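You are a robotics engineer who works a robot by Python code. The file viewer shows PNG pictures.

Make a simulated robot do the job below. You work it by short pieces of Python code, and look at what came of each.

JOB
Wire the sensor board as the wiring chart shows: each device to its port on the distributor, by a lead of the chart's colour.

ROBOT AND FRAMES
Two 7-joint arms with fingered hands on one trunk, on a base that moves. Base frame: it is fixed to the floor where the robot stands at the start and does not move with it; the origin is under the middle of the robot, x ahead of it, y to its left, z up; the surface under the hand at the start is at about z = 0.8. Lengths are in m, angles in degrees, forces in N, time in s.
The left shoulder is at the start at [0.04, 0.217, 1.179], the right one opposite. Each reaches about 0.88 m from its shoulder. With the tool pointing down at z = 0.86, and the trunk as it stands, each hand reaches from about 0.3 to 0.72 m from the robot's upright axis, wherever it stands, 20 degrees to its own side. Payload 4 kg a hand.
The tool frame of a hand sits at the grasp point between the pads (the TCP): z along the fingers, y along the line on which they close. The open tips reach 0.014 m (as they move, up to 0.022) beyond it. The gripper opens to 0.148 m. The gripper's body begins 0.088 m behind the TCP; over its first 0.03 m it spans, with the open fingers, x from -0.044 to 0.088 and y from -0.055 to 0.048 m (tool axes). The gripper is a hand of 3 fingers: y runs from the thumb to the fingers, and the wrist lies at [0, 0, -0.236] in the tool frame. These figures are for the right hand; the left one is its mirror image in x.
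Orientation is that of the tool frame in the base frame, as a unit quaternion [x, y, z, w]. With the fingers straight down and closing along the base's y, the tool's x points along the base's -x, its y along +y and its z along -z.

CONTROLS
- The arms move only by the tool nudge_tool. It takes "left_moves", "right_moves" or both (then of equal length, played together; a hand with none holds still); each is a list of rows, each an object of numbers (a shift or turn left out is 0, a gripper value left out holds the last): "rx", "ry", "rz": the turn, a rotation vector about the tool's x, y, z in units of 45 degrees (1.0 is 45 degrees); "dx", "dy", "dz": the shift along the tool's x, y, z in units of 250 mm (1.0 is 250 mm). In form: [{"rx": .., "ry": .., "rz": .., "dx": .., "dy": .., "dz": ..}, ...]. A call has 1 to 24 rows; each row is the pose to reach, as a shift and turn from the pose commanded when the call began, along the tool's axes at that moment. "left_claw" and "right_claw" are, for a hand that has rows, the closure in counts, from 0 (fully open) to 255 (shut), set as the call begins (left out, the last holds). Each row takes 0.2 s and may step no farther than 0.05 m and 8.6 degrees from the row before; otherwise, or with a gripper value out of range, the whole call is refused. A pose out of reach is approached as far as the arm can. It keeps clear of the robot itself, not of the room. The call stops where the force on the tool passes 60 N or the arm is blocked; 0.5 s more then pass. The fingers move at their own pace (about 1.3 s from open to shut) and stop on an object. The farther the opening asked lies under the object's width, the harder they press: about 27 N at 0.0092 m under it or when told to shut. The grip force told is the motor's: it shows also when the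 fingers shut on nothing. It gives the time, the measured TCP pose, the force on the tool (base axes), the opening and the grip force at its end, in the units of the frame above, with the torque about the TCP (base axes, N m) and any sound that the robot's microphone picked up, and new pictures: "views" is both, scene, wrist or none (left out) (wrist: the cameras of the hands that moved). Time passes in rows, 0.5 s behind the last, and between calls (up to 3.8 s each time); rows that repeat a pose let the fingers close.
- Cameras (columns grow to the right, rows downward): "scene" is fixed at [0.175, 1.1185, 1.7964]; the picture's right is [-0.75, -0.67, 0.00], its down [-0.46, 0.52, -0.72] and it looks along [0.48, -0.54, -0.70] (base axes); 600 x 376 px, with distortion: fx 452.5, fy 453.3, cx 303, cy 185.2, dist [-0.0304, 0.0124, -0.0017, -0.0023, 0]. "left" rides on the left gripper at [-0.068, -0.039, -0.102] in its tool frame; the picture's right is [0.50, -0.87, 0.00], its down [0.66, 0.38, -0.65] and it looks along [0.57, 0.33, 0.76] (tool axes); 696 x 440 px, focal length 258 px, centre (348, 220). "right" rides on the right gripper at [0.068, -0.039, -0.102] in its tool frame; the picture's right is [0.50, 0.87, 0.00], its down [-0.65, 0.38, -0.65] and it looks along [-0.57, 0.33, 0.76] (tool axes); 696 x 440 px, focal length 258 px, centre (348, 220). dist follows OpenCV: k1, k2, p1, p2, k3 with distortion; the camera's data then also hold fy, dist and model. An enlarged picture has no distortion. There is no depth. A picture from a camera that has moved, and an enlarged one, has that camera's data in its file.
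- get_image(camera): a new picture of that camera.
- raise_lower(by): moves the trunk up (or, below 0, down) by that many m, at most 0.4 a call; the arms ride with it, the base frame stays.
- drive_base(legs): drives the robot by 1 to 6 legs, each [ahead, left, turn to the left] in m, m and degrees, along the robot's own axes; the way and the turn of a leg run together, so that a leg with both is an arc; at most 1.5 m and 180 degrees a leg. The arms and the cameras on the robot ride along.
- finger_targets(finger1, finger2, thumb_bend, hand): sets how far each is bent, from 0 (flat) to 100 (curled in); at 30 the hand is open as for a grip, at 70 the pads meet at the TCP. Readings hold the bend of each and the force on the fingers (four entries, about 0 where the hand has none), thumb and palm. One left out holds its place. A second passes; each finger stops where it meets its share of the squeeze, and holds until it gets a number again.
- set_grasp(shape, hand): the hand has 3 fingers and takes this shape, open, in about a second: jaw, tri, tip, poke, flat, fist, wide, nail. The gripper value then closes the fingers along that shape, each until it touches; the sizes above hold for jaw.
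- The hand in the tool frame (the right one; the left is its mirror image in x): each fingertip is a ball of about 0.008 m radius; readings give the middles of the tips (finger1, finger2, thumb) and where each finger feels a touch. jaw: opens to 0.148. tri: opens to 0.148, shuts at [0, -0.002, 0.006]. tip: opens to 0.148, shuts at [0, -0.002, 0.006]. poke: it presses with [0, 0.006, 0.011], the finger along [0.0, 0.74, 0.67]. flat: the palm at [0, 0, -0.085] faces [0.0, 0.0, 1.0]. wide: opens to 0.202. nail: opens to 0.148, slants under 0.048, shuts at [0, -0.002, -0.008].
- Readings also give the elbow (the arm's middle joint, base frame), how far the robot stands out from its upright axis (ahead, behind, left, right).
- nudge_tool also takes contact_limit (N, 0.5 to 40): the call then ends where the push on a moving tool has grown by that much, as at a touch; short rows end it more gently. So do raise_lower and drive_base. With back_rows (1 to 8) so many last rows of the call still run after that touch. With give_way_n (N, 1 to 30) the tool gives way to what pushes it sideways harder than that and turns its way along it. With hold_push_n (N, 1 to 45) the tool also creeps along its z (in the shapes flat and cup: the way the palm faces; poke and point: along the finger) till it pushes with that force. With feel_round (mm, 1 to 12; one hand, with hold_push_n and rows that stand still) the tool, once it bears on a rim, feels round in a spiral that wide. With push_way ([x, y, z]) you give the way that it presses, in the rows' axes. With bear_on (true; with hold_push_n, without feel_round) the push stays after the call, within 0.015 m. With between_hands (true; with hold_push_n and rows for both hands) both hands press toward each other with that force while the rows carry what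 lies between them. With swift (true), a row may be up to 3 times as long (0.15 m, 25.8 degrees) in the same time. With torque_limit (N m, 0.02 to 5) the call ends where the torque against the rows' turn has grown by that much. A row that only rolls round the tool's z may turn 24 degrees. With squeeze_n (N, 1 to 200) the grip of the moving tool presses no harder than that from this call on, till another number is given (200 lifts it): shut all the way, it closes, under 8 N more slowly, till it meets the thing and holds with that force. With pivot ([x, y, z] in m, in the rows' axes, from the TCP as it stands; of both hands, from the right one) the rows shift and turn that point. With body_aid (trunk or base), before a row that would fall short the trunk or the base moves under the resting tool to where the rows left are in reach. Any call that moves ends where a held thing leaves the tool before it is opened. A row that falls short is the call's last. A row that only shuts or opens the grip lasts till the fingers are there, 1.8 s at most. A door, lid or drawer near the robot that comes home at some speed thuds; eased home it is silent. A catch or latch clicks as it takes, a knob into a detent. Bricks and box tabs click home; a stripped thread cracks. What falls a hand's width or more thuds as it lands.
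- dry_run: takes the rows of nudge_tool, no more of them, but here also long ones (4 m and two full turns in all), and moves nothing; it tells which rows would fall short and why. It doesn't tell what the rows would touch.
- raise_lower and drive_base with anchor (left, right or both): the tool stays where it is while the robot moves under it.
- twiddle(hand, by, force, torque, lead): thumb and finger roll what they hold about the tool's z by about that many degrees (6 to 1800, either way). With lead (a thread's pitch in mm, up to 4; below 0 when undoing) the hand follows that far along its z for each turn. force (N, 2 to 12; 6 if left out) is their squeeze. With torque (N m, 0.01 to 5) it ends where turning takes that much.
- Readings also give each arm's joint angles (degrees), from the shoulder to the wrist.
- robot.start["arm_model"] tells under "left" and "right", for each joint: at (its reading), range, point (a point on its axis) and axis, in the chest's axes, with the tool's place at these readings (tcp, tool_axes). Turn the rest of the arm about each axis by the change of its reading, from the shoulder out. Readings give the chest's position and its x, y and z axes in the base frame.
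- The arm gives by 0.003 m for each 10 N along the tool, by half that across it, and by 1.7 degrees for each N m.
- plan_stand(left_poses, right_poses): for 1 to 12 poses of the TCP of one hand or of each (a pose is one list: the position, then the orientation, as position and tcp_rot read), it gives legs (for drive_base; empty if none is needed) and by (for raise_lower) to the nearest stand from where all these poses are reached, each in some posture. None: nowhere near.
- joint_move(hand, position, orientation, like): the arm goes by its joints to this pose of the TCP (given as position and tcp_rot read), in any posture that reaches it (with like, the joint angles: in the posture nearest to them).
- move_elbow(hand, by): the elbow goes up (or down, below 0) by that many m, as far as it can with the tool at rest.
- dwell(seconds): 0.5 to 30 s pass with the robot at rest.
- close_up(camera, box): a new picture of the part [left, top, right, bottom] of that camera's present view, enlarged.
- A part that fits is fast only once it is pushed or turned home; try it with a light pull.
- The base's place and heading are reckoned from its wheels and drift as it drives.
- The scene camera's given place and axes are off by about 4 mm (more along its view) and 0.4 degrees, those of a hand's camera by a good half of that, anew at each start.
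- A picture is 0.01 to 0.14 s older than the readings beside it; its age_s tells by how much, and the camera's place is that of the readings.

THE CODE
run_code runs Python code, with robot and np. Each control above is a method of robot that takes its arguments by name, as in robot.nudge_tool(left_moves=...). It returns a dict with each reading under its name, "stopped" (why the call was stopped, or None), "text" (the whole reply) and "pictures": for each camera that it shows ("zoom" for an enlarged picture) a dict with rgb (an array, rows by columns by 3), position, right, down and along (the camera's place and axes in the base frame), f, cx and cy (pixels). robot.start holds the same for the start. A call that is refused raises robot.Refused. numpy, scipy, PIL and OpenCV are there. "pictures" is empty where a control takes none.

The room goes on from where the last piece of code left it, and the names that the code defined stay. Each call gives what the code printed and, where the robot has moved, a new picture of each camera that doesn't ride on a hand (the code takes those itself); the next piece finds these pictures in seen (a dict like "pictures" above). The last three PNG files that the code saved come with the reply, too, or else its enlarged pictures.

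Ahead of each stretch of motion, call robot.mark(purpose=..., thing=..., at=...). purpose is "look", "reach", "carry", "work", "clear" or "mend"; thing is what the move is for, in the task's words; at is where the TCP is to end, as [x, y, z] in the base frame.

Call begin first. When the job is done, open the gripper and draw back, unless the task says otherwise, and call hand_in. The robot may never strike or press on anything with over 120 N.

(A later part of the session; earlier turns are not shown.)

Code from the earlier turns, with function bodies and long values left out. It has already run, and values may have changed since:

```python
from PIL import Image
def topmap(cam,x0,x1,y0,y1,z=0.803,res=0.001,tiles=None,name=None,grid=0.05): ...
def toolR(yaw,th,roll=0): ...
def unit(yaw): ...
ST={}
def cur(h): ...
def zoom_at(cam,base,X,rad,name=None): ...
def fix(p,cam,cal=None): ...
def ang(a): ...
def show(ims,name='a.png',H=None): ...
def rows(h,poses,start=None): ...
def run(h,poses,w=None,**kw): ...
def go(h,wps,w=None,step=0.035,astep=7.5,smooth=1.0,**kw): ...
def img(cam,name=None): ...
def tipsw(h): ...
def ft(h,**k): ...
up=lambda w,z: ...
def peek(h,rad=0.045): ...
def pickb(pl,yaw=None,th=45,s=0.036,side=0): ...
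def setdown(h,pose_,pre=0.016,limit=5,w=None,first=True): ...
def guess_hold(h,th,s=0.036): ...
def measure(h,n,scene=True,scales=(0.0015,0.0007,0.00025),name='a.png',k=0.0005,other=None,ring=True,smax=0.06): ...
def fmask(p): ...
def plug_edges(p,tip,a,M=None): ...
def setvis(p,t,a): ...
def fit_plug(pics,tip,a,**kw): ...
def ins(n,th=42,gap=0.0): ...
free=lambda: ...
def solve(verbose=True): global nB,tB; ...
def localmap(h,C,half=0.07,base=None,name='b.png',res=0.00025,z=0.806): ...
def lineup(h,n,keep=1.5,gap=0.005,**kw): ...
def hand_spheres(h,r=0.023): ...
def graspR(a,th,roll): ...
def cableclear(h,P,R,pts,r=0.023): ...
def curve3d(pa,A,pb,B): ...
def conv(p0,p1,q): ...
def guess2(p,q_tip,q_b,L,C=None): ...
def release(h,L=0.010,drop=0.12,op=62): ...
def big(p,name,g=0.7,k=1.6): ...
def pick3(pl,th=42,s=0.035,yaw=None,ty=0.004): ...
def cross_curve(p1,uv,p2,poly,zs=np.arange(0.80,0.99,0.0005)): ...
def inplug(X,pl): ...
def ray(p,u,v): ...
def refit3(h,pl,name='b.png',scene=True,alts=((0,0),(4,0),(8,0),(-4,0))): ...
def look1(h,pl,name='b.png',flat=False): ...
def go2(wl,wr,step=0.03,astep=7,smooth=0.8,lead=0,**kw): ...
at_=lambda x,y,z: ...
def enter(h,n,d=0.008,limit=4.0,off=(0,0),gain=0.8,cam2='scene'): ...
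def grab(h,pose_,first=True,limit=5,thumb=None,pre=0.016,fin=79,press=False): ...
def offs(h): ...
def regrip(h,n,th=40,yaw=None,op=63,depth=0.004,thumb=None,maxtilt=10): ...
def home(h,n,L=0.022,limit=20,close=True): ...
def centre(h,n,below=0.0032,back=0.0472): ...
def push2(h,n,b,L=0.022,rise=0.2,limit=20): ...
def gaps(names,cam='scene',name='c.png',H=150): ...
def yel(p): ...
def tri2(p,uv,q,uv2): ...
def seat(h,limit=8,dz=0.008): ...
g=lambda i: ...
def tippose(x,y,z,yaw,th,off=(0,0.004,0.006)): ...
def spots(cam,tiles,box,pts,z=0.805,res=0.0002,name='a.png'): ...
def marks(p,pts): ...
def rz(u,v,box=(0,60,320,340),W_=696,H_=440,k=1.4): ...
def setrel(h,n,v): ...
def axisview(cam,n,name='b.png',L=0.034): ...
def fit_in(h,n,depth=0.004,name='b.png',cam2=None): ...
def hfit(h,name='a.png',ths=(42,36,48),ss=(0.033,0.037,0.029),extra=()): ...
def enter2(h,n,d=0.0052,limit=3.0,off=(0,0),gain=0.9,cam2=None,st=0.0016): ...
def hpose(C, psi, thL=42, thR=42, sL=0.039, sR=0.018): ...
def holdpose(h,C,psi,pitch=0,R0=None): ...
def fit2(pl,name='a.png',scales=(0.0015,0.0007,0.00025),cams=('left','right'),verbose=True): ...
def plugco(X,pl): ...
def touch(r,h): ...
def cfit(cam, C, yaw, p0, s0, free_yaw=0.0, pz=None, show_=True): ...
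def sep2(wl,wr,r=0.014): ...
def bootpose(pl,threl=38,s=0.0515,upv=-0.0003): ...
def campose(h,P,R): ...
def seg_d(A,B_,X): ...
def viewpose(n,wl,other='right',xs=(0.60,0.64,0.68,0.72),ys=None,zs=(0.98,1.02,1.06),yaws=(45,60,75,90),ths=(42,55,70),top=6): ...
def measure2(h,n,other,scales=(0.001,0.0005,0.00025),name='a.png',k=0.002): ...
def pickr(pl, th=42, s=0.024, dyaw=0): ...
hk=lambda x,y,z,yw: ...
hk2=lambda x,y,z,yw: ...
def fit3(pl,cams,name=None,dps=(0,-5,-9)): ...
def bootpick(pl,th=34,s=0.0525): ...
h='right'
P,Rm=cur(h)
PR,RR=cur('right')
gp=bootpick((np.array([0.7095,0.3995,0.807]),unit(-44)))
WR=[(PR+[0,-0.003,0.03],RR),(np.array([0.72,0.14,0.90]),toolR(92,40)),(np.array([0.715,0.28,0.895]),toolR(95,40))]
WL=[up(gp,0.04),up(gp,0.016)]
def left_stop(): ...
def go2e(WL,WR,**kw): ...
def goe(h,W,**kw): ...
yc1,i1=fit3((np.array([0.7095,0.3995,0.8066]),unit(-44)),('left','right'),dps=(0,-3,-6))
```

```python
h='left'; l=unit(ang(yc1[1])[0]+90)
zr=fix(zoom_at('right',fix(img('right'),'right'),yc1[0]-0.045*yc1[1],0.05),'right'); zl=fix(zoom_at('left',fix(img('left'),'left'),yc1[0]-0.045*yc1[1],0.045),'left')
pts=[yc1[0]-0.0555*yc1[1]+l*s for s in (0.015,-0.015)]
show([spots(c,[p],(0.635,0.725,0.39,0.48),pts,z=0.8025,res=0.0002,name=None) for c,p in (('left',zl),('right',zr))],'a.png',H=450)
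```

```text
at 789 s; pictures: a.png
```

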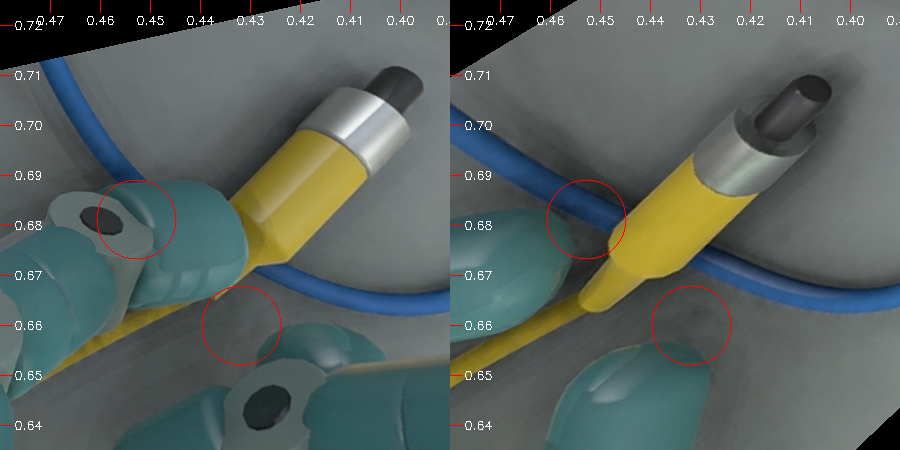

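```python
R_=toolR(ang(yc1[1])[0]+10,34); tp=np.array(ST[h+'_fingertips'])[:2].mean(0)
c=yc1[0]-0.0585*yc1[1]; c[2]=0.8058; w=(c-R_@tp,R_)
go(h,[up(w,0.011)],step=0.006,astep=5)
r=go(h,[w],step=0.004,contact_limit=4); print([plugco(X,yc1) for X in tipsw(h)[:2]],tipsw(h)[:2,2],ST[h+'_fingertips'])
if tipsw(h)[:2,2].max()<0.8105:
    r=ft(h,finger1=80,finger2=80)
o,i2=fit3(yc1,('left','right'),dps=(-2.5,-9,5)); print([plugco(X,o) for X in tipsw(h)[:2]]); show(i2,'a.png',H=330)
```

```text
left t=789.9 stop: None P [0.6696 0.4407 0.8263] yaw/pit -34.9 -11.0 F [-0.5, 0.0, -0.9] w 0.0254 grip 0.0 ff [0.1, 0.0, 0.1, 0.0, 0.0, 0.0] q [96, -1, -108, 94, -123, 52, 31] el [0.4228, 0.7501, 1.1061]
   ! left joints allow a turn about the tool's z of: [200.0, -180.0]
left t=791.8 stop: stopped in row 4 (left hand): the force on the tool changed by as much as was asked; the commanded pose now lies on the row's line, as far along as the tool got P [0.673  0.4415 0.8195] yaw/pit -35.5 -10.9 F [0.7, -0.9, 3.4] w 0.0251 grip 1.4 ff [1.5, 2.0, 0.1, 0.0, 0.0, 0.0] q [95, -2, -108, 93, -123, 51, 30] el [0.424, 0.7447, 1.1019]
   ! left_touch: [[-0.0126, 0.0127, 0.0153], [0.0098, 0.0125, 0.0149], -]
   ! left joints allow a turn about the tool's z of: [210.0, -180.0]
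   ! stopped in row 4 (left hand): the force on the tool changed by as much as was asked; the commanded pose now lies on the row's line, as far along as the tool got
[[59.5, 15.4, -2.3], [54.9, -13.6, -1.4]] [0.8087 0.8093] [[-0.015, 0.0093, 0.0067], [0.0143, 0.0092, 0.0061], [0.0002, 0.0251, -0.0278]]
left t=793.2 P [0.6725 0.4424 0.817 ] F [0.5, 0.2, -0.2] ff [0.4, 1.6, 0.0, 0.0, 0.1, 0.1] grip 0.7 tips [[-0.0075, -0.0037, 0.0013], [0.0068, -0.0042, -0.0004], [-0.0001, 0.0259, -0.0308]] [73.0, 73.0, 96.0] z [0.818  0.8197 0.8282] ['left_touch: [[-0.0024, -0.0082, 0.0041], [0.0031, -0.0079, 0.0034], -]']
plug [0.7198 0.4016 0.8108] [-40.5 -10.4] score 1.09 z at s=10,36,51 [12.6 17.3 20. ]
[[59.6, 8.1, -3.6], [59.3, -6.2, -1.8]]
at 793 s; pictures: scene, a.png
```

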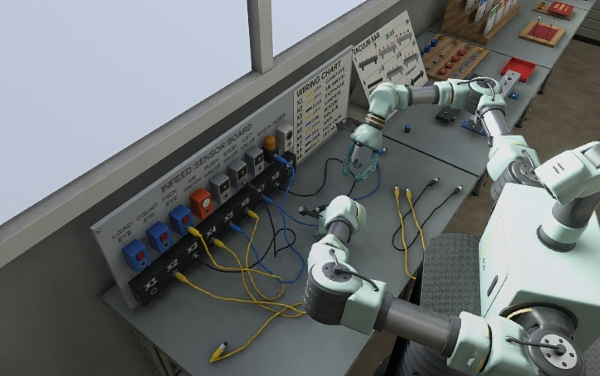

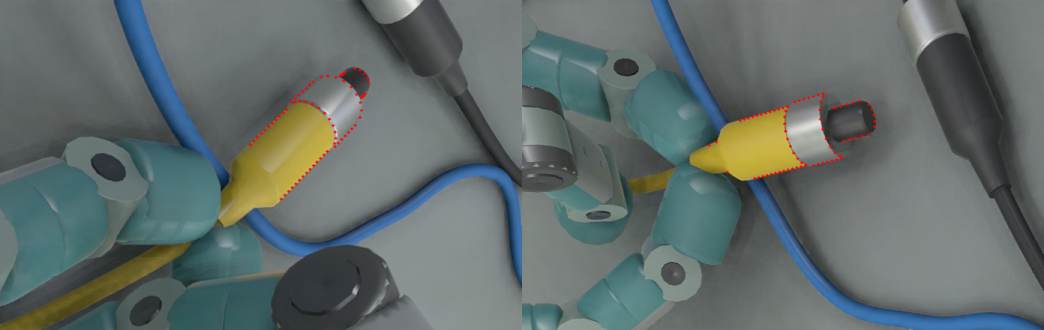

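```python
robot.mark(purpose='mend',thing='yellow plug for the AIR SWITCH, pinch its boot anew',at=[float(x) for x in cur(h)[0]])
r=ft(h,finger1=65,finger2=65)
yc1,i2=fit3((np.array([0.718,0.402,0.807]),unit(-41)),('left','right'),dps=(0,-3,-7)); print([plugco(X,yc1) for X in tipsw(h)[:2]],tipsw(h)[:2,2]); show(i2,'a.png',H=330)
```

```text
left t=794.8 P [0.6721 0.4423 0.8199] F [0.4, 0.4, 1.4] ff [1.6, 0.7, 0.0, 0.1, 0.1, 0.0] grip 1.1 tips [[-0.0134, 0.0078, 0.0055], [0.015, 0.0083, 0.0061], [0.0011, 0.0244, -0.0286]] [66.0, 65.0, 94.0] z [0.811  0.8102 0.8301] ['left_touch: [[-0.0109, 0.0103, 0.0153], [0.0115, 0.0107, 0.0152], -]']
plug [0.73   0.4256 0.8075] [-7.5 -2. ] score 1.14 z at s=10,36,51 [7.8 8.8 9.3]
[[56.4, 22.4, 1.5], [69.7, -2.6, 0.2]] [0.811  0.8102]
at 795 s; pictures: scene, a.png
```

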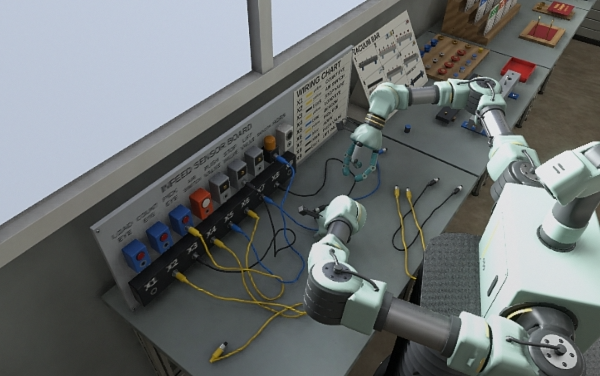

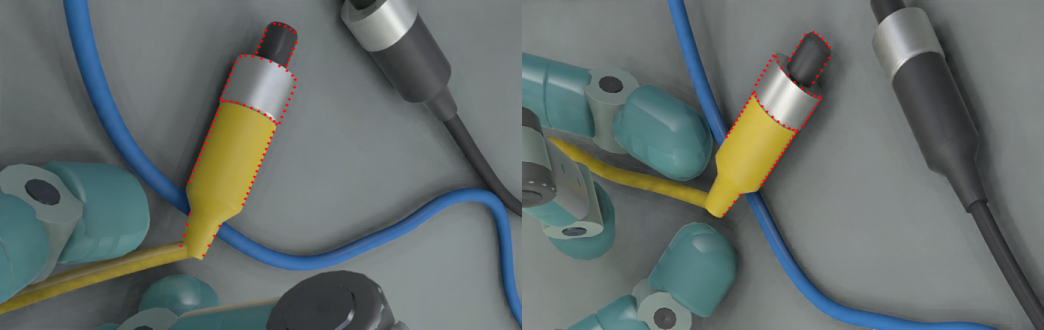

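```python
R_=toolR(-24,34); tp=np.array(ST[h+'_fingertips'])[:2].mean(0); tp=np.array([0,0.009,0.006])
c=yc1[0]-0.0535*yc1[1]; c[2]=0.8098; w=(c-R_@tp,R_)
P,Rm=cur(h); l=unit(ang(yc1[1])[0]+90)
goe(h,[(P-l*0.006+[0,0,0.0004],Rm),w],step=0.004,astep=4,smooth=0.3)
yc1,i2=fit3(yc1,('left','right'),dps=(0,-3,-7)); print([plugco(X,yc1) for X in tipsw(h)[:2]],tipsw(h)[:2,2],ST[h+'_fingertips']); show(i2,'a.png',H=330)
```

```text
left t=797.1 stop: stopped in row 6 (left hand): the held thing left the tool; the commanded pose is now the measured one P [0.6814 0.4301 0.8194] yaw/pit -23.8 -10.8 F [0.9, -0.2, 2.6] w 0.0257 grip 1.0 ff [0.2, 2.3, 0.1, 0.1, 0.0, 0.1] q [95, -6, -108, 92, -133, 59, 46] el [0.4326, 0.7224, 1.1018]
   ! left_touch: [-, [0.0111, 0.0111, 0.0144], -]
   ! left joints allow a turn about the tool's z of: [140.0, -160.0]
   ! stopped in row 6 (left hand): the held thing left the tool; the commanded pose is now the measured one
left t=799.2 stop: None P [0.6801 0.4318 0.8191] yaw/pit -24.1 -11.1 F [-0.5, 0.5, 2.0] w 0.0254 grip 0.1 ff [0.9, 0.1, 0.0, 0.1, 0.0, 0.0] q [95, -6, -108, 92, -132, 59, 45] el [0.4334, 0.722, 1.0989]
   ! left_touch: [[-0.0107, 0.0118, 0.0154], -, -]
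   ! left joints allow a turn about the tool's z of: [140.0, -160.0]
plug [0.7298 0.4194 0.8084] [-7.6 -2. ] score 1.03 z at s=10,36,51 [ 8.8  9.7 10.2]
[[49.4, 20.8, -0.9], [54.8, -9.6, 1.9]] [0.8092 0.8123] [[-0.0148, 0.0079, 0.0066], [0.0158, 0.0032, 0.006], [0.0011, 0.0244, -0.0286]]
at 799 s; pictures: scene, a.png
```

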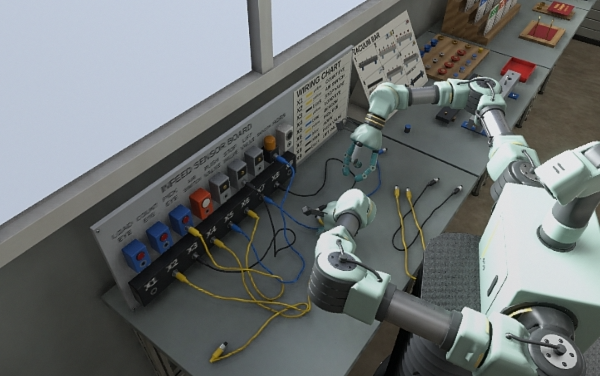

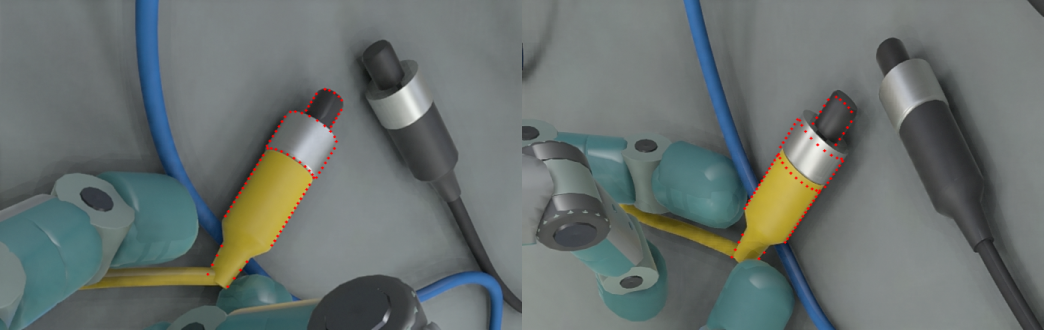

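```python
P,Rm=cur(h); pl=(np.array([yc1[0][0],yc1[0][1],0.8074]),unit(ang(yc1[1])[0]))
gp=pickb(pl,None,38,0.024)
robot.mark(purpose='mend',thing='yellow plug for the AIR SWITCH, by its body',at=[float(x) for x in gp[0]])
r=go(h,[(P+[0,0,0.012],Rm),up(gp,0.015)],step=0.008,astep=5,smooth=0.5)
if left_stop(): r=go(h,[(cur(h)[0]+[0,0,max(0.002,P[2]+0.012-cur(h)[0][2])],Rm),up(gp,0.015)],step=0.008,astep=5,smooth=0.5)
yc1,i2=fit3(yc1,('left','right'),dps=(0,-3)); print([plugco(X,yc1) for X in tipsw(h)[:2]]); show(i2,'a.png',H=330)
l=unit(ang(yc1[1])[0]+90); pts=[yc1[0]-0.025*yc1[1]+l*s for s in (0.015,-0.015)]
zr=fix(zoom_at('right',fix(img('right'),'right'),yc1[0]-0.035*yc1[1],0.06),'right'); zl=fix(zoom_at('left',fix(img('left'),'left'),yc1[0]-0.035*yc1[1],0.055),'left')
show([spots(c,[p],(0.64,0.76,0.37,0.48),pts,z=0.8025,res=0.00025,name=None) for c,p in (('left',zl),('right',zr))],'b.png',H=480)
```

```text
left t=801.3 stop: None P [0.7087 0.4234 0.8328] yaw/pit -7.2 -6.9 F [-0.2, -0.7, -0.2] w 0.0253 grip 0.1 ff [0.1, 0.0, 0.1, 0.1, 0.0, 0.0] q [96, -12, -108, 88, -143, 70, 62] el [0.4404, 0.6839, 1.101]
   ! left joints allow a turn about the tool's z of: [110.0, -130.0]
plug [0.7312 0.4204 0.8074] [-7.5 -2.9] score 0.94 z at s=10,36,51 [ 7.9  9.2 10. ]
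[[27.6, 14.6, 13.0], [25.5, -15.6, 14.6]]
at 801 s; pictures: scene, a.png, b.png
```

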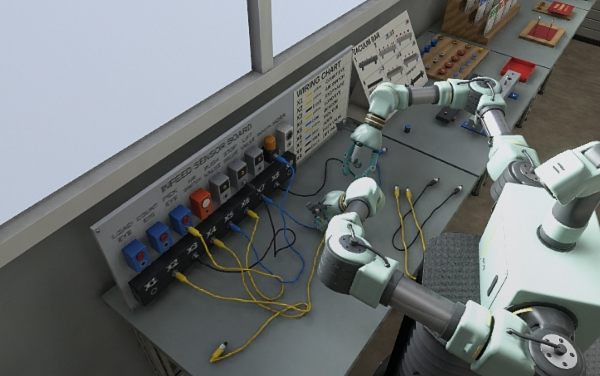

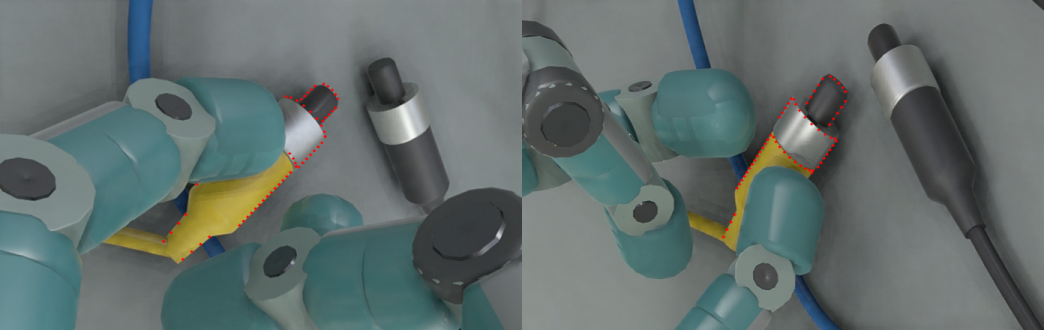

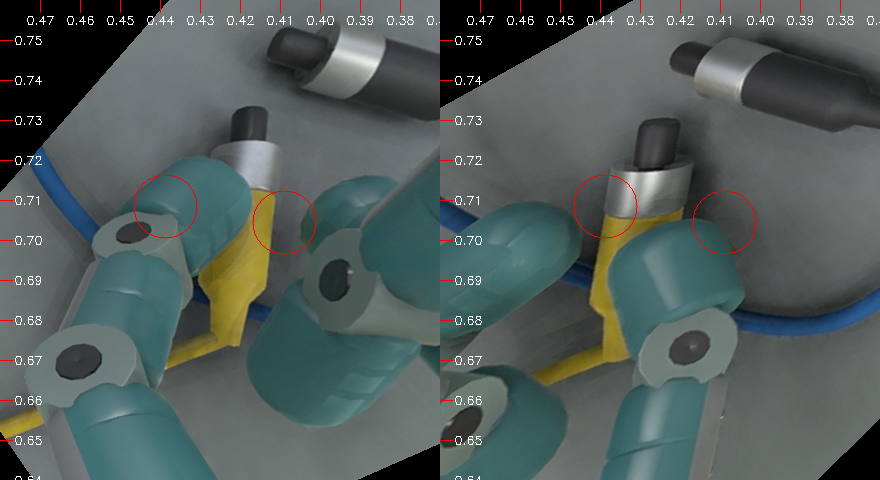

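```python
pl=(np.array([yc1[0][0],yc1[0][1],0.8074]),unit(ang(yc1[1])[0]))
gp=pickb(pl,None,38,0.0255)
ok=grab(h,gp,first=False,limit=4); print(ok)
o,i2=fit3(yc1,('left','right'),dps=(0,-3)); print([plugco(X,o) for X in tipsw(h)[:2]]); show(i2,'a.png',H=330)
```

```text
left t=803.5 stop: stopped in row 6 (left hand): the force on the tool changed by as much as was asked; the commanded pose now lies on the row's line, as far along as the tool got P [0.7092 0.4227 0.8202] yaw/pit -7.9 -6.7 F [1.2, 0.3, 6.3] w 0.0258 grip 3.7 ff [4.2, 3.2, 0.0, 0.1, 0.1, 0.0] q [94, -12, -108, 87, -144, 69, 62] el [0.4466, 0.6816, 1.0955]
   ! left_touch: [[-0.0114, 0.012, 0.0133], [0.0094, 0.0139, 0.0134], -]
   ! left joints allow a turn about the tool's z of: [100.0, -130.0]
   ! stopped in row 6 (left hand): the force on the tool changed by as much as was asked; the commanded pose now lies on the row's line, as far along as the tool got
   err [ 0.7 -0.7  2.1] [[-0.015, 0.0096, 0.0069], [0.0138, 0.0097, 0.0057], [0.0011, 0.0244, -0.0286]] [0.8089 0.8097 0.8275]
left t=804.5 P [0.7076 0.4218 0.8185] F [0.4, -0.8, 3.5] ff [5.4, 5.5, 0.0, 0.0, 0.0, 0.0] grip 5.7 tips [[-0.0132, 0.003, 0.008], [0.0142, 0.005, 0.0085], [0.0011, 0.0244, -0.0286]] [66.0, 66.0, 95.0] z [0.8103 0.8087 0.826 ] ['left_touch: [[-0.0083, 0.0055, 0.0108], [0.0086, 0.0054, 0.0113], -]']
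left t=805.6 P [0.7085 0.4216 0.8167] F [-0.2, 0.7, -0.2] ff [8.8, 8.8, 0.1, 0.0, 0.0, 0.0] grip 9.1 tips [[-0.0133, 0.0017, 0.0065], [0.0131, 0.0019, 0.0073], [0.0011, 0.0244, -0.0286]] [67.0, 67.0, 96.0] z [0.8105 0.8098 0.8242] ['left_touch: [[-0.0067, 0.0012, 0.0071], [0.0079, 0.0019, 0.0067], -]']
True
plug [0.7247 0.4151 0.8142] [-20.3  14.2] score 0.66 z at s=10,36,51 [11.7  5.4  1.7]
[[18.1, 14.0, 0.8], [12.5, -11.7, -1.4]]
at 806 s; pictures: scene, a.png
```

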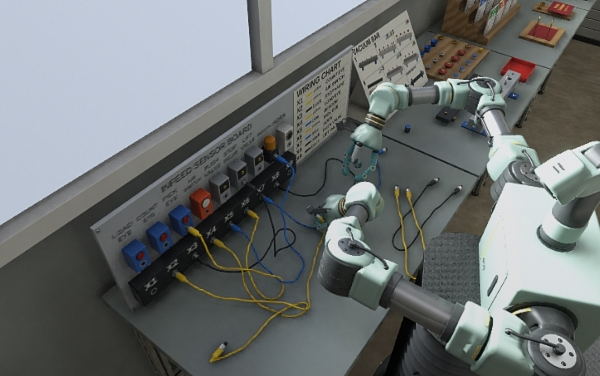

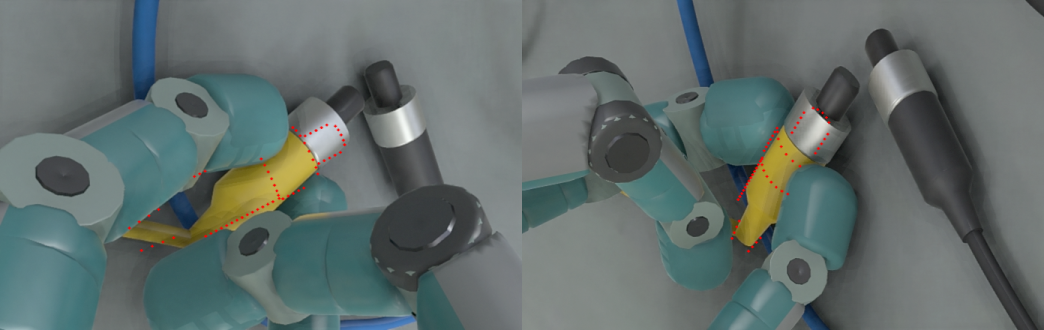

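```python
t,a=hfit(h,ths=(38,42),ss=(0.024,0.028,0.021))
zr=fix(zoom_at('right',fix(img('right'),'right'),np.array([0.68,0.40,0.803]),0.06),'right')
m=topmap('right',0.63,0.76,0.33,0.47,z=0.8025,res=0.00025,tiles=[zr],grid=0.01,name='b.png')
```

```text
nose [0.7361 0.4169 0.8115] [-9.8  1.3] score 0.47 th 37   s 25.2 tips above axis -0.8
at 806 s; pictures: a.png, b.png
```

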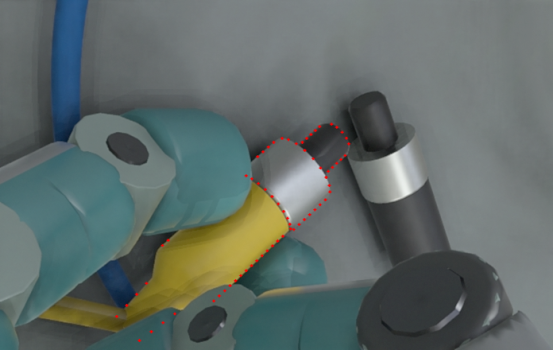

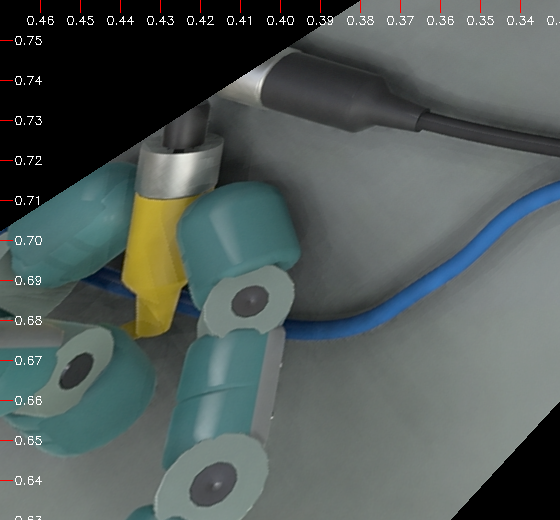

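```python
P,Rm=cur(h); d=np.array([0.718,0.398,0.8128])-t; d[2]=0.8125-tipsw(h)[:2,2].mean()
robot.mark(purpose='mend',thing='lay the yellow plug across the blue cord to raise its boot',at=[float(x) for x in P+d])
go(h,[(P+[0,0,0.008],Rm),(P+d+[0,0,0.005],Rm),(P+d,Rm)],step=0.006,smooth=0.4); print(tipsw(h)[:2,2])
t,a=hfit(h,ths=(38,),ss=(0.025,),name=None)
ft(h,finger1=65,finger2=65)
o,i2=fit3((np.array([t[0],t[1],0.8066]),unit(ang(a)[0])),('left','right'),dps=(-4,-8)); print([plugco(X,o) for X in tipsw(h)[:2]]); show(i2,'a.png',H=330)
```

```text
left t=807.7 stop: None P [0.6886 0.4038 0.8208] yaw/pit -7.7 -7.0 F [-0.2, 0.0, -0.7] w 0.0283 grip 8.8 ff [8.8, 8.6, 0.1, 0.0, 0.1, 0.0] q [95, -14, -108, 90, -146, 72, 65] el [0.4464, 0.6721, 1.095]
   ! left_touch: [[-0.0066, 0.0025, 0.0065], [0.0087, 0.002, 0.0072], -]
   ! left joints allow a turn about the tool's z of: [260.0, -130.0]
[0.8146 0.8139]
nose [0.7174 0.3983 0.8144] [-9.7  1.4] score 0.47 th 37   s 26.5 tips above axis 0.5
left t=808.6 P [0.6885 0.4037 0.8208] F [0.5, 0.0, 0.0] ff [0.1, 0.1, 0.1, 0.1, 0.0, 0.1] grip 0.1 tips [[-0.0159, 0.0079, 0.0064], [0.0164, 0.0091, 0.0061], [0.0011, 0.0244, -0.0286]] [65.0, 64.0, 96.0] z [0.8109 0.8104 0.8283] []
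plug [0.7186 0.3952 0.8074] [-13.5  -2.5] score 1.09 z at s=10,36,51 [7.9 9.  9.6]
[[35.2, 16.9, 2.0], [33.1, -15.4, 1.5]]
at 809 s; pictures: scene, a.png
```

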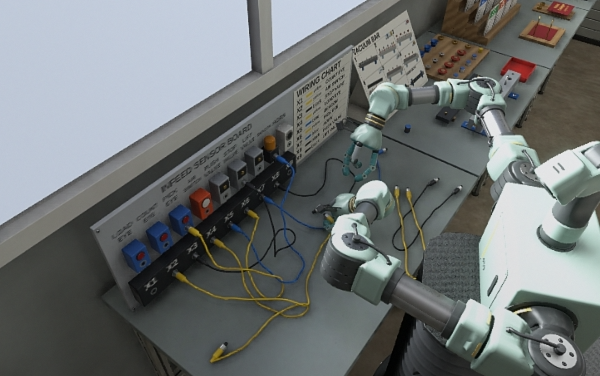

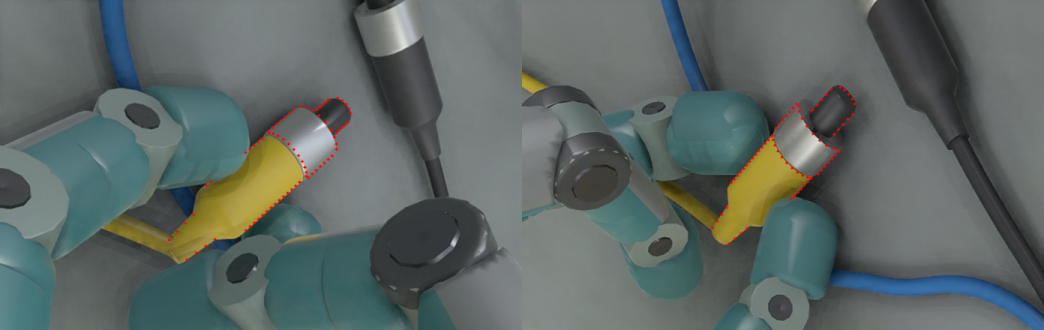

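```python
P,Rm=cur(h); R_=toolR(ang(o[1])[0],35); tp=np.array([0,0.009,0.006])
c=o[0]-0.0555*o[1]; c[2]=0.8058; w=(c-R_@tp,R_)
robot.mark(purpose='reach',thing='yellow plug for the AIR SWITCH, by its boot',at=[float(x) for x in w[0]])
go(h,[(P+[0,0,0.008],Rm),up(w,0.013)],step=0.007,astep=4,smooth=0.4)
yc1,i2=fit3(o,('left','right'),dps=(-2,-5)); print([plugco(X,yc1) for X in tipsw(h)[:2]]); show(i2,'a.png',H=330)
l=unit(ang(yc1[1])[0]+90); pts=[yc1[0]-0.0550*yc1[1]+l*s for s in (0.015,-0.015)]
zr=fix(zoom_at('right',fix(img('right'),'right'),yc1[0]-0.045*yc1[1],0.06),'right'); zl=fix(zoom_at('left',fix(img('left'),'left'),yc1[0]-0.045*yc1[1],0.055),'left')
show([spots(c,[p],(0.63,0.73,0.36,0.46),pts,z=0.8025,res=0.00025,name=None) for c,p in (('left',zl),('right',zr))],'b.png',H=400)
```

```text
left t=810.5 stop: None P [0.6718 0.4071 0.8285] yaw/pit -13.2 -9.9 F [-0.2, 0.2, -0.7] w 0.0258 grip 0.0 ff [0.1, 0.1, 0.0, 0.0, 0.0, 0.1] q [96, -11, -107, 94, -141, 70, 60] el [0.4393, 0.6854, 1.1067]
   ! left joints allow a turn about the tool's z of: [110.0, -140.0]
plug [0.719  0.3955 0.8069] [-14.2  -3.1] score 1.10 z at s=10,36,51 [7.4 8.9 9.7]
[[51.9, 15.1, 9.4], [52.5, -14.8, 8.2]]
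at 810 s; pictures: scene, a.png, b.png
```

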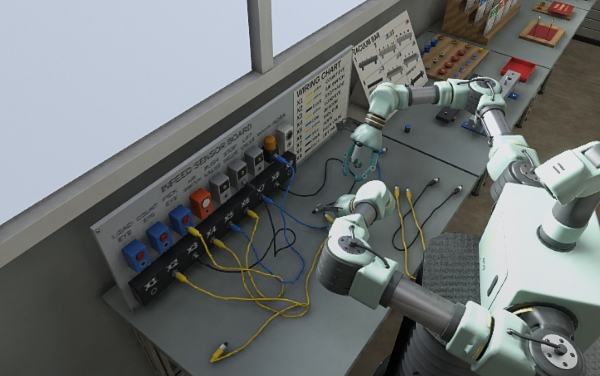

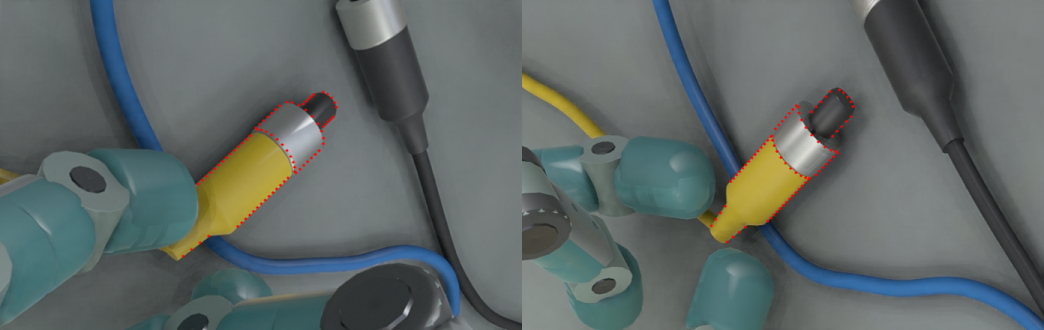

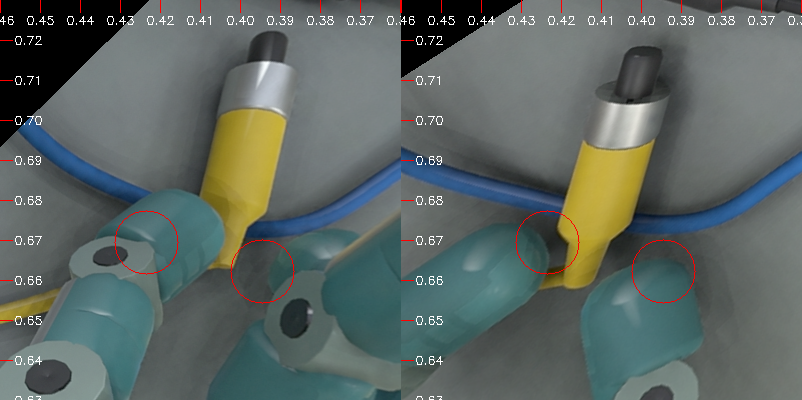

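```python
P,Rm=cur(h); ah=unit(ang(yc1[1])[0])
w=(P-ah*0.0026+[0,0,0.8060-tipsw(h)[:2,2].mean()],Rm)
r=go(h,[w],step=0.004,contact_limit=4); pc=[plugco(X,yc1) for X in tipsw(h)[:2]]; print(pc,tipsw(h)[:2,2],ST[h+'_fingertips'])
if tipsw(h)[:2,2].max()<0.8105 and 52<(pc[0][0]+pc[1][0])/2<55.6:
    r=ft(h,finger1=80,finger2=80)
o,i2=fit3(yc1,('left','right'),dps=(-2.5,-9,5)); print([plugco(X,o) for X in tipsw(h)[:2]]); show(i2,'a.png',H=330)
```

```text
left t=812.3 stop: stopped in row 5 (left hand): the force on the tool changed by as much as was asked; the commanded pose now lies on the row's line, as far along as the tool got P [0.6686 0.4071 0.8191] yaw/pit -13.2 -9.9 F [1.6, -0.5, 5.5] w 0.0239 grip 1.9 ff [2.2, 2.3, 0.1, 0.0, 0.0, 0.1] q [95, -11, -108, 95, -143, 70, 60] el [0.4431, 0.6905, 1.1026]
   ! left_touch: [[-0.0104, 0.0144, 0.0141], [0.009, 0.0147, 0.014], -]
   ! left joints allow a turn about the tool's z of: [110.0, -140.0]
   ! stopped in row 5 (left hand): the force on the tool changed by as much as was asked; the commanded pose now lies on the row's line, as far along as the tool got
[[57.4, 12.7, -0.9], [57.1, -14.2, -1.6]] [0.8092 0.8085] [[-0.0139, 0.0101, 0.005], [0.013, 0.0107, 0.0055], [0.0011, 0.0244, -0.0286]]
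plug [0.7119 0.3963 0.8243] [-14.8  19.6] score 1.10 z at s=10,36,51 [21.  12.2  7.2]
[[52.6, 13.1, 2.7], [52.3, -13.8, 1.8]]
at 814 s; pictures: scene, a.png
```

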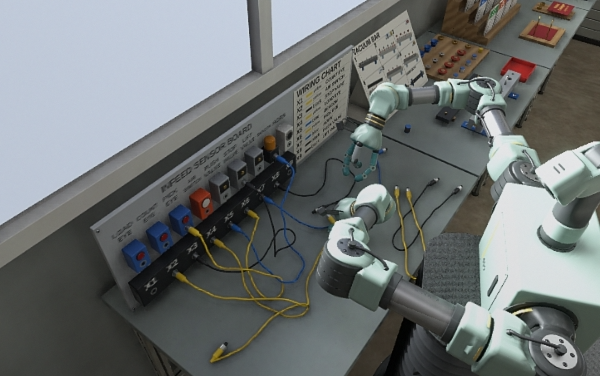

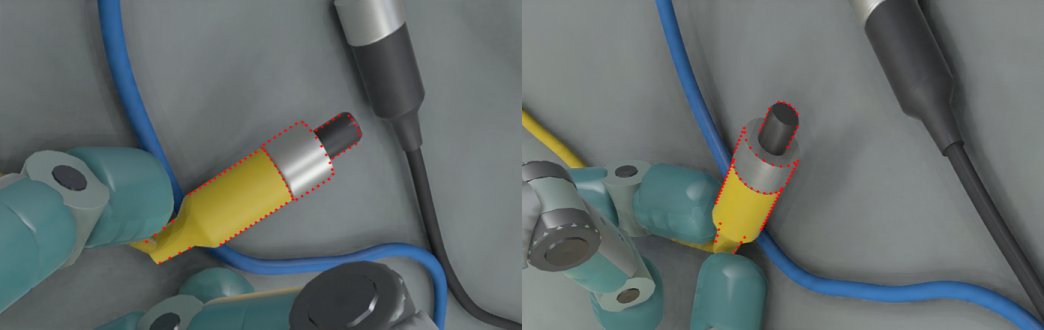

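```python
P,Rm=cur(h); pl=(np.array([0.7165,0.396,0.8074]),unit(-14.5)); gp=pickb(pl,None,40,0.034)
robot.mark(purpose='mend',thing='yellow plug for the AIR SWITCH, by its body',at=[float(x) for x in gp[0]])
r=go(h,[(P+[0,0,0.016],Rm)],step=0.008)
if left_stop(): r=go(h,[(P+[0,0,0.016],Rm)],step=0.008)
yc1,i2=fit3((np.array([0.7175,0.396,0.807]),unit(-14.5)),('left','right'),dps=(0,-3)); show(i2,'a.png',H=330)
```

```text
left t=815.1 stop: None P [0.6666 0.4065 0.8343] yaw/pit -13.0 -9.9 F [-0.1, 0.3, -0.7] w 0.0256 grip 0.0 ff [0.1, 0.0, 0.1, 0.0, 0.0, 0.0] q [97, -11, -106, 95, -141, 71, 59] el [0.4397, 0.689, 1.1153]
   ! left joints allow a turn about the tool's z of: [110.0, -140.0]
plug [0.7152 0.3954 0.8076] [-15.3  -2.1] score 1.13 z at s=10,36,51 [7.9 8.9 9.4]
at 815 s; pictures: scene, a.png
```

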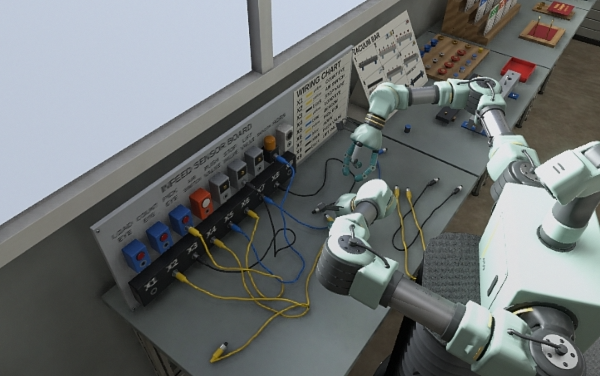

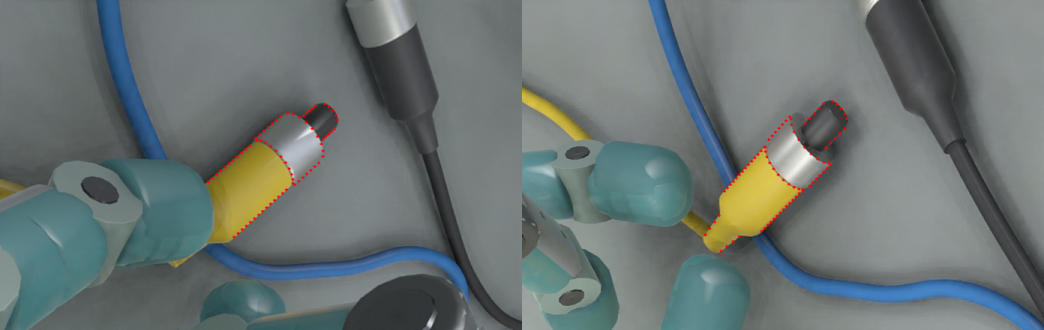

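```python
pl=(np.array([yc1[0][0],yc1[0][1],0.8074]),unit(ang(yc1[1])[0])); gp=pickb(pl,ang(yc1[1])[0]+3,40,0.0335)
go(h,[up(gp,0.014)],step=0.008,astep=4)
r=setdown(h,gp,limit=4,first=False); print([plugco(X,yc1) for X in tipsw(h)[:2]])
o,i2=fit3(yc1,('left','right'),dps=(-2.5,)); print([plugco(X,o) for X in tipsw(h)[:2]]); show(i2,'a.png',H=330)
```

```text
left t=816.4 stop: None P [0.6858 0.405  0.8324] yaw/pit -12.5 -5.2 F [-0.3, 0.4, -0.6] w 0.0256 grip 0.0 ff [0.0, 0.0, 0.0, 0.0, 0.0, 0.0] q [95, -11, -107, 94, -147, 70, 63] el [0.4407, 0.6896, 1.0998]
   ! left joints allow a turn about the tool's z of: [100.0, -130.0]
left t=818.5 stop: stopped in row 6 (left hand): the force on the tool changed by as much as was asked; the commanded pose now lies on the row's line, as far along as the tool got P [0.6865 0.4034 0.8196] yaw/pit -12.6 -4.7 F [1.3, 1.8, 4.8] w 0.024 grip 2.0 ff [2.7, 1.8, 0.0, 0.1, 0.1, 0.1] q [94, -12, -108, 94, -150, 69, 64] el [0.4431, 0.6856, 1.0926]
   ! left_touch: [[-0.0093, 0.0128, 0.0127], [0.0107, 0.0112, 0.0128], -]
   ! left joints allow a turn about the tool's z of: [90.0, -130.0]
   ! stopped in row 6 (left hand): the force on the tool changed by as much as was asked; the commanded pose now lies on the row's line, as far along as the tool got
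   err [ 1.4 -0.4  1.5] [[-0.0147, 0.0103, 0.0056], [0.0163, 0.0096, 0.0066], [0.0011, 0.0244, -0.0286]] [0.8087 0.8084 0.8256]
[[34.7, 14.6, -0.2], [32.1, -16.3, -0.4]]
plug [0.7157 0.3952 0.8072] [-12.5  -1. ] score 1.11 z at s=10,36,51 [7.4 7.8 8.1]
[[34.5, 16.5, 0.9], [33.4, -14.6, 0.6]]
at 820 s; pictures: scene, a.png
```

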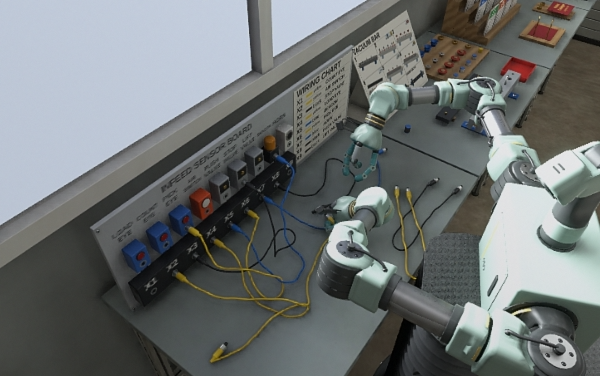

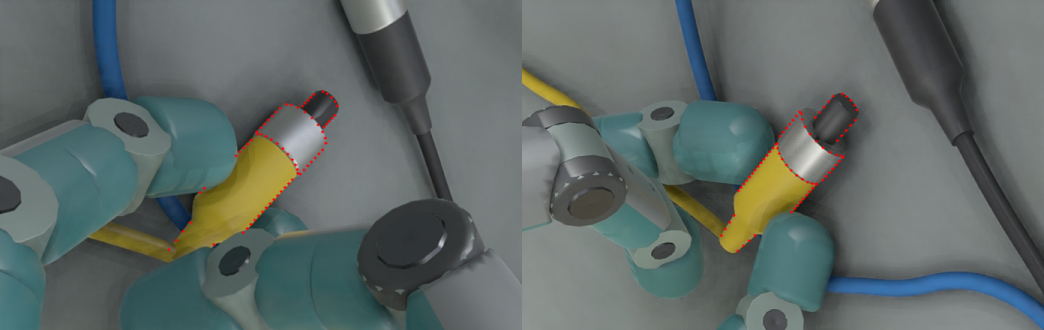

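```python
P,Rm=cur(h); run(h,[(P-unit(-12.5)*0.004,Rm)]); print([plugco(X,o) for X in tipsw(h)[:2]])
ft(h,finger1=69,finger2=69); ft(h,finger1=81,finger2=81); seat(h)
t,a=hfit(h,ths=(40,),ss=(0.034,0.037,0.031))
```

```text
left t=821.6 stop: stopped in row 1 (left hand): the held thing left the tool; the commanded pose is now the measured one P [0.6823 0.4045 0.8176] yaw/pit -12.5 -4.9 F [-0.7, 0.1, 0.3] w 0.0257 grip 0.5 ff [0.3, 0.3, 0.0, 0.0, 0.0, 0.1] q [94, -11, -108, 94, -150, 70, 65] el [0.4431, 0.6883, 1.0903]
   ! left joints allow a turn about the tool's z of: [90.0, -130.0]
   ! stopped in row 1 (left hand): the held thing left the tool; the commanded pose is now the measured one
[[37.0, 16.9, 0.1], [37.1, -12.9, 0.8]]
left t=823.0 P [0.6831 0.4035 0.8193] F [1.2, -1.1, 3.6] ff [12.7, 12.2, 0.0, 0.0, 0.0, 0.0] grip 12.3 tips [[-0.0129, 0.0069, 0.0091], [0.0118, 0.0058, 0.0091], [0.0011, 0.0244, -0.0286]] [65.0, 65.0, 96.0] z [0.8079 0.8086 0.8253] ['left_touch: [[-0.0076, 0.0068, 0.0104], [0.0073, 0.0072, 0.0107], -]']
left t=824.1 P [0.6817 0.4046 0.8181] F [-0.4, 1.1, -0.1] ff [6.5, 6.4, 0.0, 0.0, 0.0, 0.1] grip 6.6 tips [[-0.0127, 0.0024, 0.0072], [0.0128, 0.0018, 0.0074], [0.0011, 0.0244, -0.0286]] [67.0, 67.0, 95.0] z [0.811  0.8113 0.8243] ['left_touch: [[-0.0079, 0.0028, 0.0075], [0.0069, 0.0037, 0.0086], -]']
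left t=825.0 stop: None P [0.6816 0.4039 0.8153] yaw/pit -12.6 -4.8 F [0.2, 0.4, 2.3] w 0.0293 grip 7.1 ff [7.4, 6.7, 0.0, 0.0, 0.0, 0.1] q [93, -11, -108, 94, -151, 70, 65] el [0.4451, 0.6877, 1.0854]
   ! left_touch: [[-0.0078, 0.0021, 0.0082], [0.008, 0.0014, 0.0074], -]
   ! left joints allow a turn about the tool's z of: [90.0, -130.0]
    [[-0.0129, 0.0006, 0.0066], [0.0132, 0.0005, 0.006]] [0.8098 0.8104]
nose [0.7179 0.3938 0.8093] [-13.    1.1] score 0.53 th 39   s 34.0 tips above axis 1.5
at 825 s; pictures: scene, a.png
```

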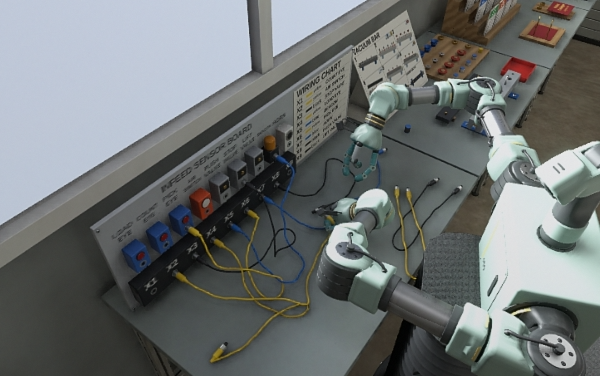

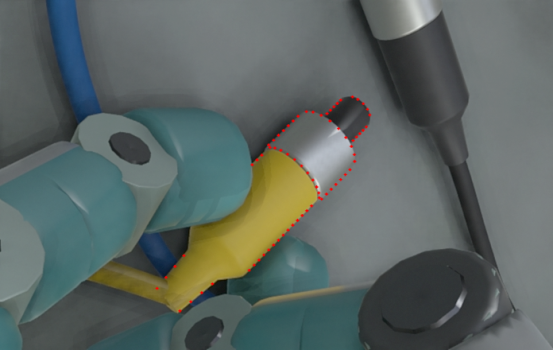

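```python
C=np.array([0.635,0.445,0.862]); psi=-65; a=unit(psi)
P,Rm=cur('left'); wl=holdpose('left',C,psi)
WL=[(P+[-0.004,0.002,0.03],Rm),wl]
RR=toolR(psi+180,42); wr=(C-0.013*a-RR@np.array([0,0.005,0.007]),RR)
WR=[(np.array([0.695,0.31,0.895]),toolR(104,42)),(wr[0]+a*0.035+[0,0,0.008],RR)]
go2(WL,WR,step=0.018,astep=6,lead=4,test=True)
print(robot.dry_run(left_moves=rows('left',WL+[wl]),right_moves=rows('right',WR+[wr]))['text'].split('\n')[0])
robot.mark(purpose='carry',thing='yellow plug from X2 to the right hand, to change the grip to its boot',at=[float(x) for x in wl[0]])
r=go2(WL,WR,step=0.018,astep=6,lead=4)
def yawof(h): return ang(cur(h)[1]@np.array([0,-np.cos(np.radians(42)),np.sin(np.radians(42))]))[0]
def pinchpt(h,r):
    tc=touch(r,h); P,Rm=cur(h); tp=np.array(ST[h+'_fingertips'])[:2].mean(0)
    m=tc.mean(0); return P+Rm@(m+(m-tp)*1.2*np.array([0,1,1]))
CL=pinchpt('left',r); yL=yawof('left')
plL,imL,_=cfit('left',CL,yL,0,0.034); plR,imR,_=cfit('right',CL,yL,0,0.034)
show([imL,imR],'a.png',H=330)
```

```text
rows 14 hands apart 0.046 [('f11-bench', 17), ('f21-bench', 17)] [('f21-bench', 69), ('f11-bench', 69)]
every row is in reach
rows 14 hands apart 0.046 [('f11-bench', 17), ('f21-bench', 17)] [('f21-bench', 69), ('f11-bench', 69)]
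left t=828.3 stop: None P [0.622  0.4806 0.8687] yaw/pit -64.5 -6.0 F [-0.1, -0.1, -0.5] w 0.0287 grip 6.4 ff [6.1, 6.4, 0.0, 0.0, 0.0, 0.0] q [97, 12, -105, 98, -89, 43, -23] el [0.3795, 0.8216, 1.1215]
right t=828.3 stop: None P [0.6459 0.4239 0.8783] yaw/pit 114.7 -3.0 F [1.0, -0.1, 0.4] w 0.0308 grip 0.3 ff [0.1, 0.0, 0.0, 0.1, 0.0, 0.0] q [95, 65, -102, 109, -73, 64, -74] el [0.5883, 0.0313, 1.094]
   ! left_touch: [[-0.0078, 0.0019, 0.0078], [0.0083, 0.0028, 0.007], -]
   ! left joints allow a turn about the tool's z of: [140.0, -200.0]
   ! right joints allow a turn about the tool's z of: [260.0, -90.0]
left plug [0.6371 0.4444 0.8624] [-64.4   3.3] score 0.45 C at [37.4, 1.7, -1.2]
right plug [0.6394 0.4453 0.8607] [-64.2   2.8] score 0.52 C at [37.4, -0.7, 0.2]
at 828 s; pictures: scene, a.png
```

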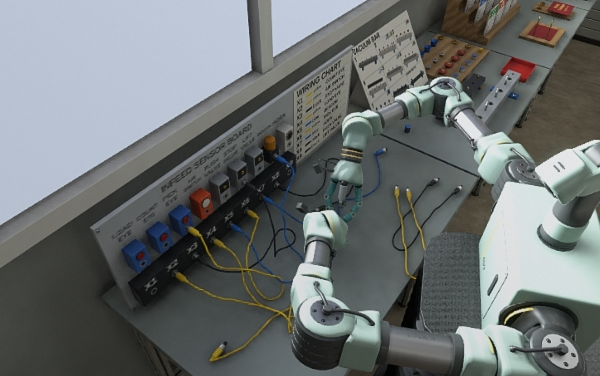

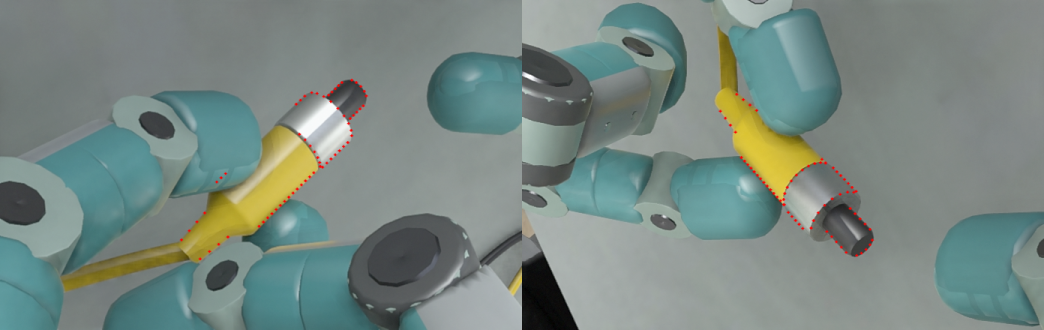

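```python
def ringpose(pl,th=42,s=0.015,upv=-0.001):
    t,a=pl; y,p_=ang(a); R=toolR(y+180,th); u=np.cross(a,unit(y+90))
    return t-s*a+u*upv-R@np.array([0,0.0058,0.0062]),R
def meanpl(p,q,wq=0.5):
    a=p[1]*(1-wq)+q[1]*wq; return p[0]*(1-wq)+q[0]*wq,a/np.linalg.norm(a)
wr=ringpose(plR); a=plR[1]; print('sep',sep2(cur('left'),wr))
robot.mark(purpose='reach',thing='ring of the yellow plug, to hold it for the left hand',at=[float(x) for x in wr[0]])
r=go('right',[(wr[0]+a*0.012+[0,0,0.003],wr[1]),wr],step=0.012,smooth=0.5)
CL=pinchpt('left',r); plR,imR,_=cfit('right',CL,yL,3,0.037)
P,Rm=cur('right'); cp=plugco(P+Rm@np.array([0,0.0058,0.0062]),plR); print('contact point',cp,[plugco(X,plR) for X in tipsw('right')[:2]])
show([imR],'a.png',H=330)
```

```text
sep 0.008731415637326845
right t=829.7 stop: None P [0.6338 0.4595 0.8684] yaw/pit 116.0 -3.3 F [-0.8, 0.3, 0.4] w 0.0308 grip 0.0 ff [0.0, 0.0, 0.0, 0.0, 0.1, 0.0] q [94, 60, -103, 110, -75, 59, -69] el [0.6075, 0.0558, 1.0939]
   ! left_touch: [[-0.0064, 0.0016, 0.0091], [0.0081, 0.0018, 0.0067], -]
   ! right joints allow a turn about the tool's z of: [260.0, -100.0]
right plug [0.6381 0.4454 0.861 ] [-64.2   3.3] score 0.52 C at [34.9, -0.0, -0.1]
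contact point [14.4, 2.3, -0.3] [[10.2, 21.0, -4.1], [10.6, -15.5, -3.5]]
at 830 s; pictures: scene, a.png
```

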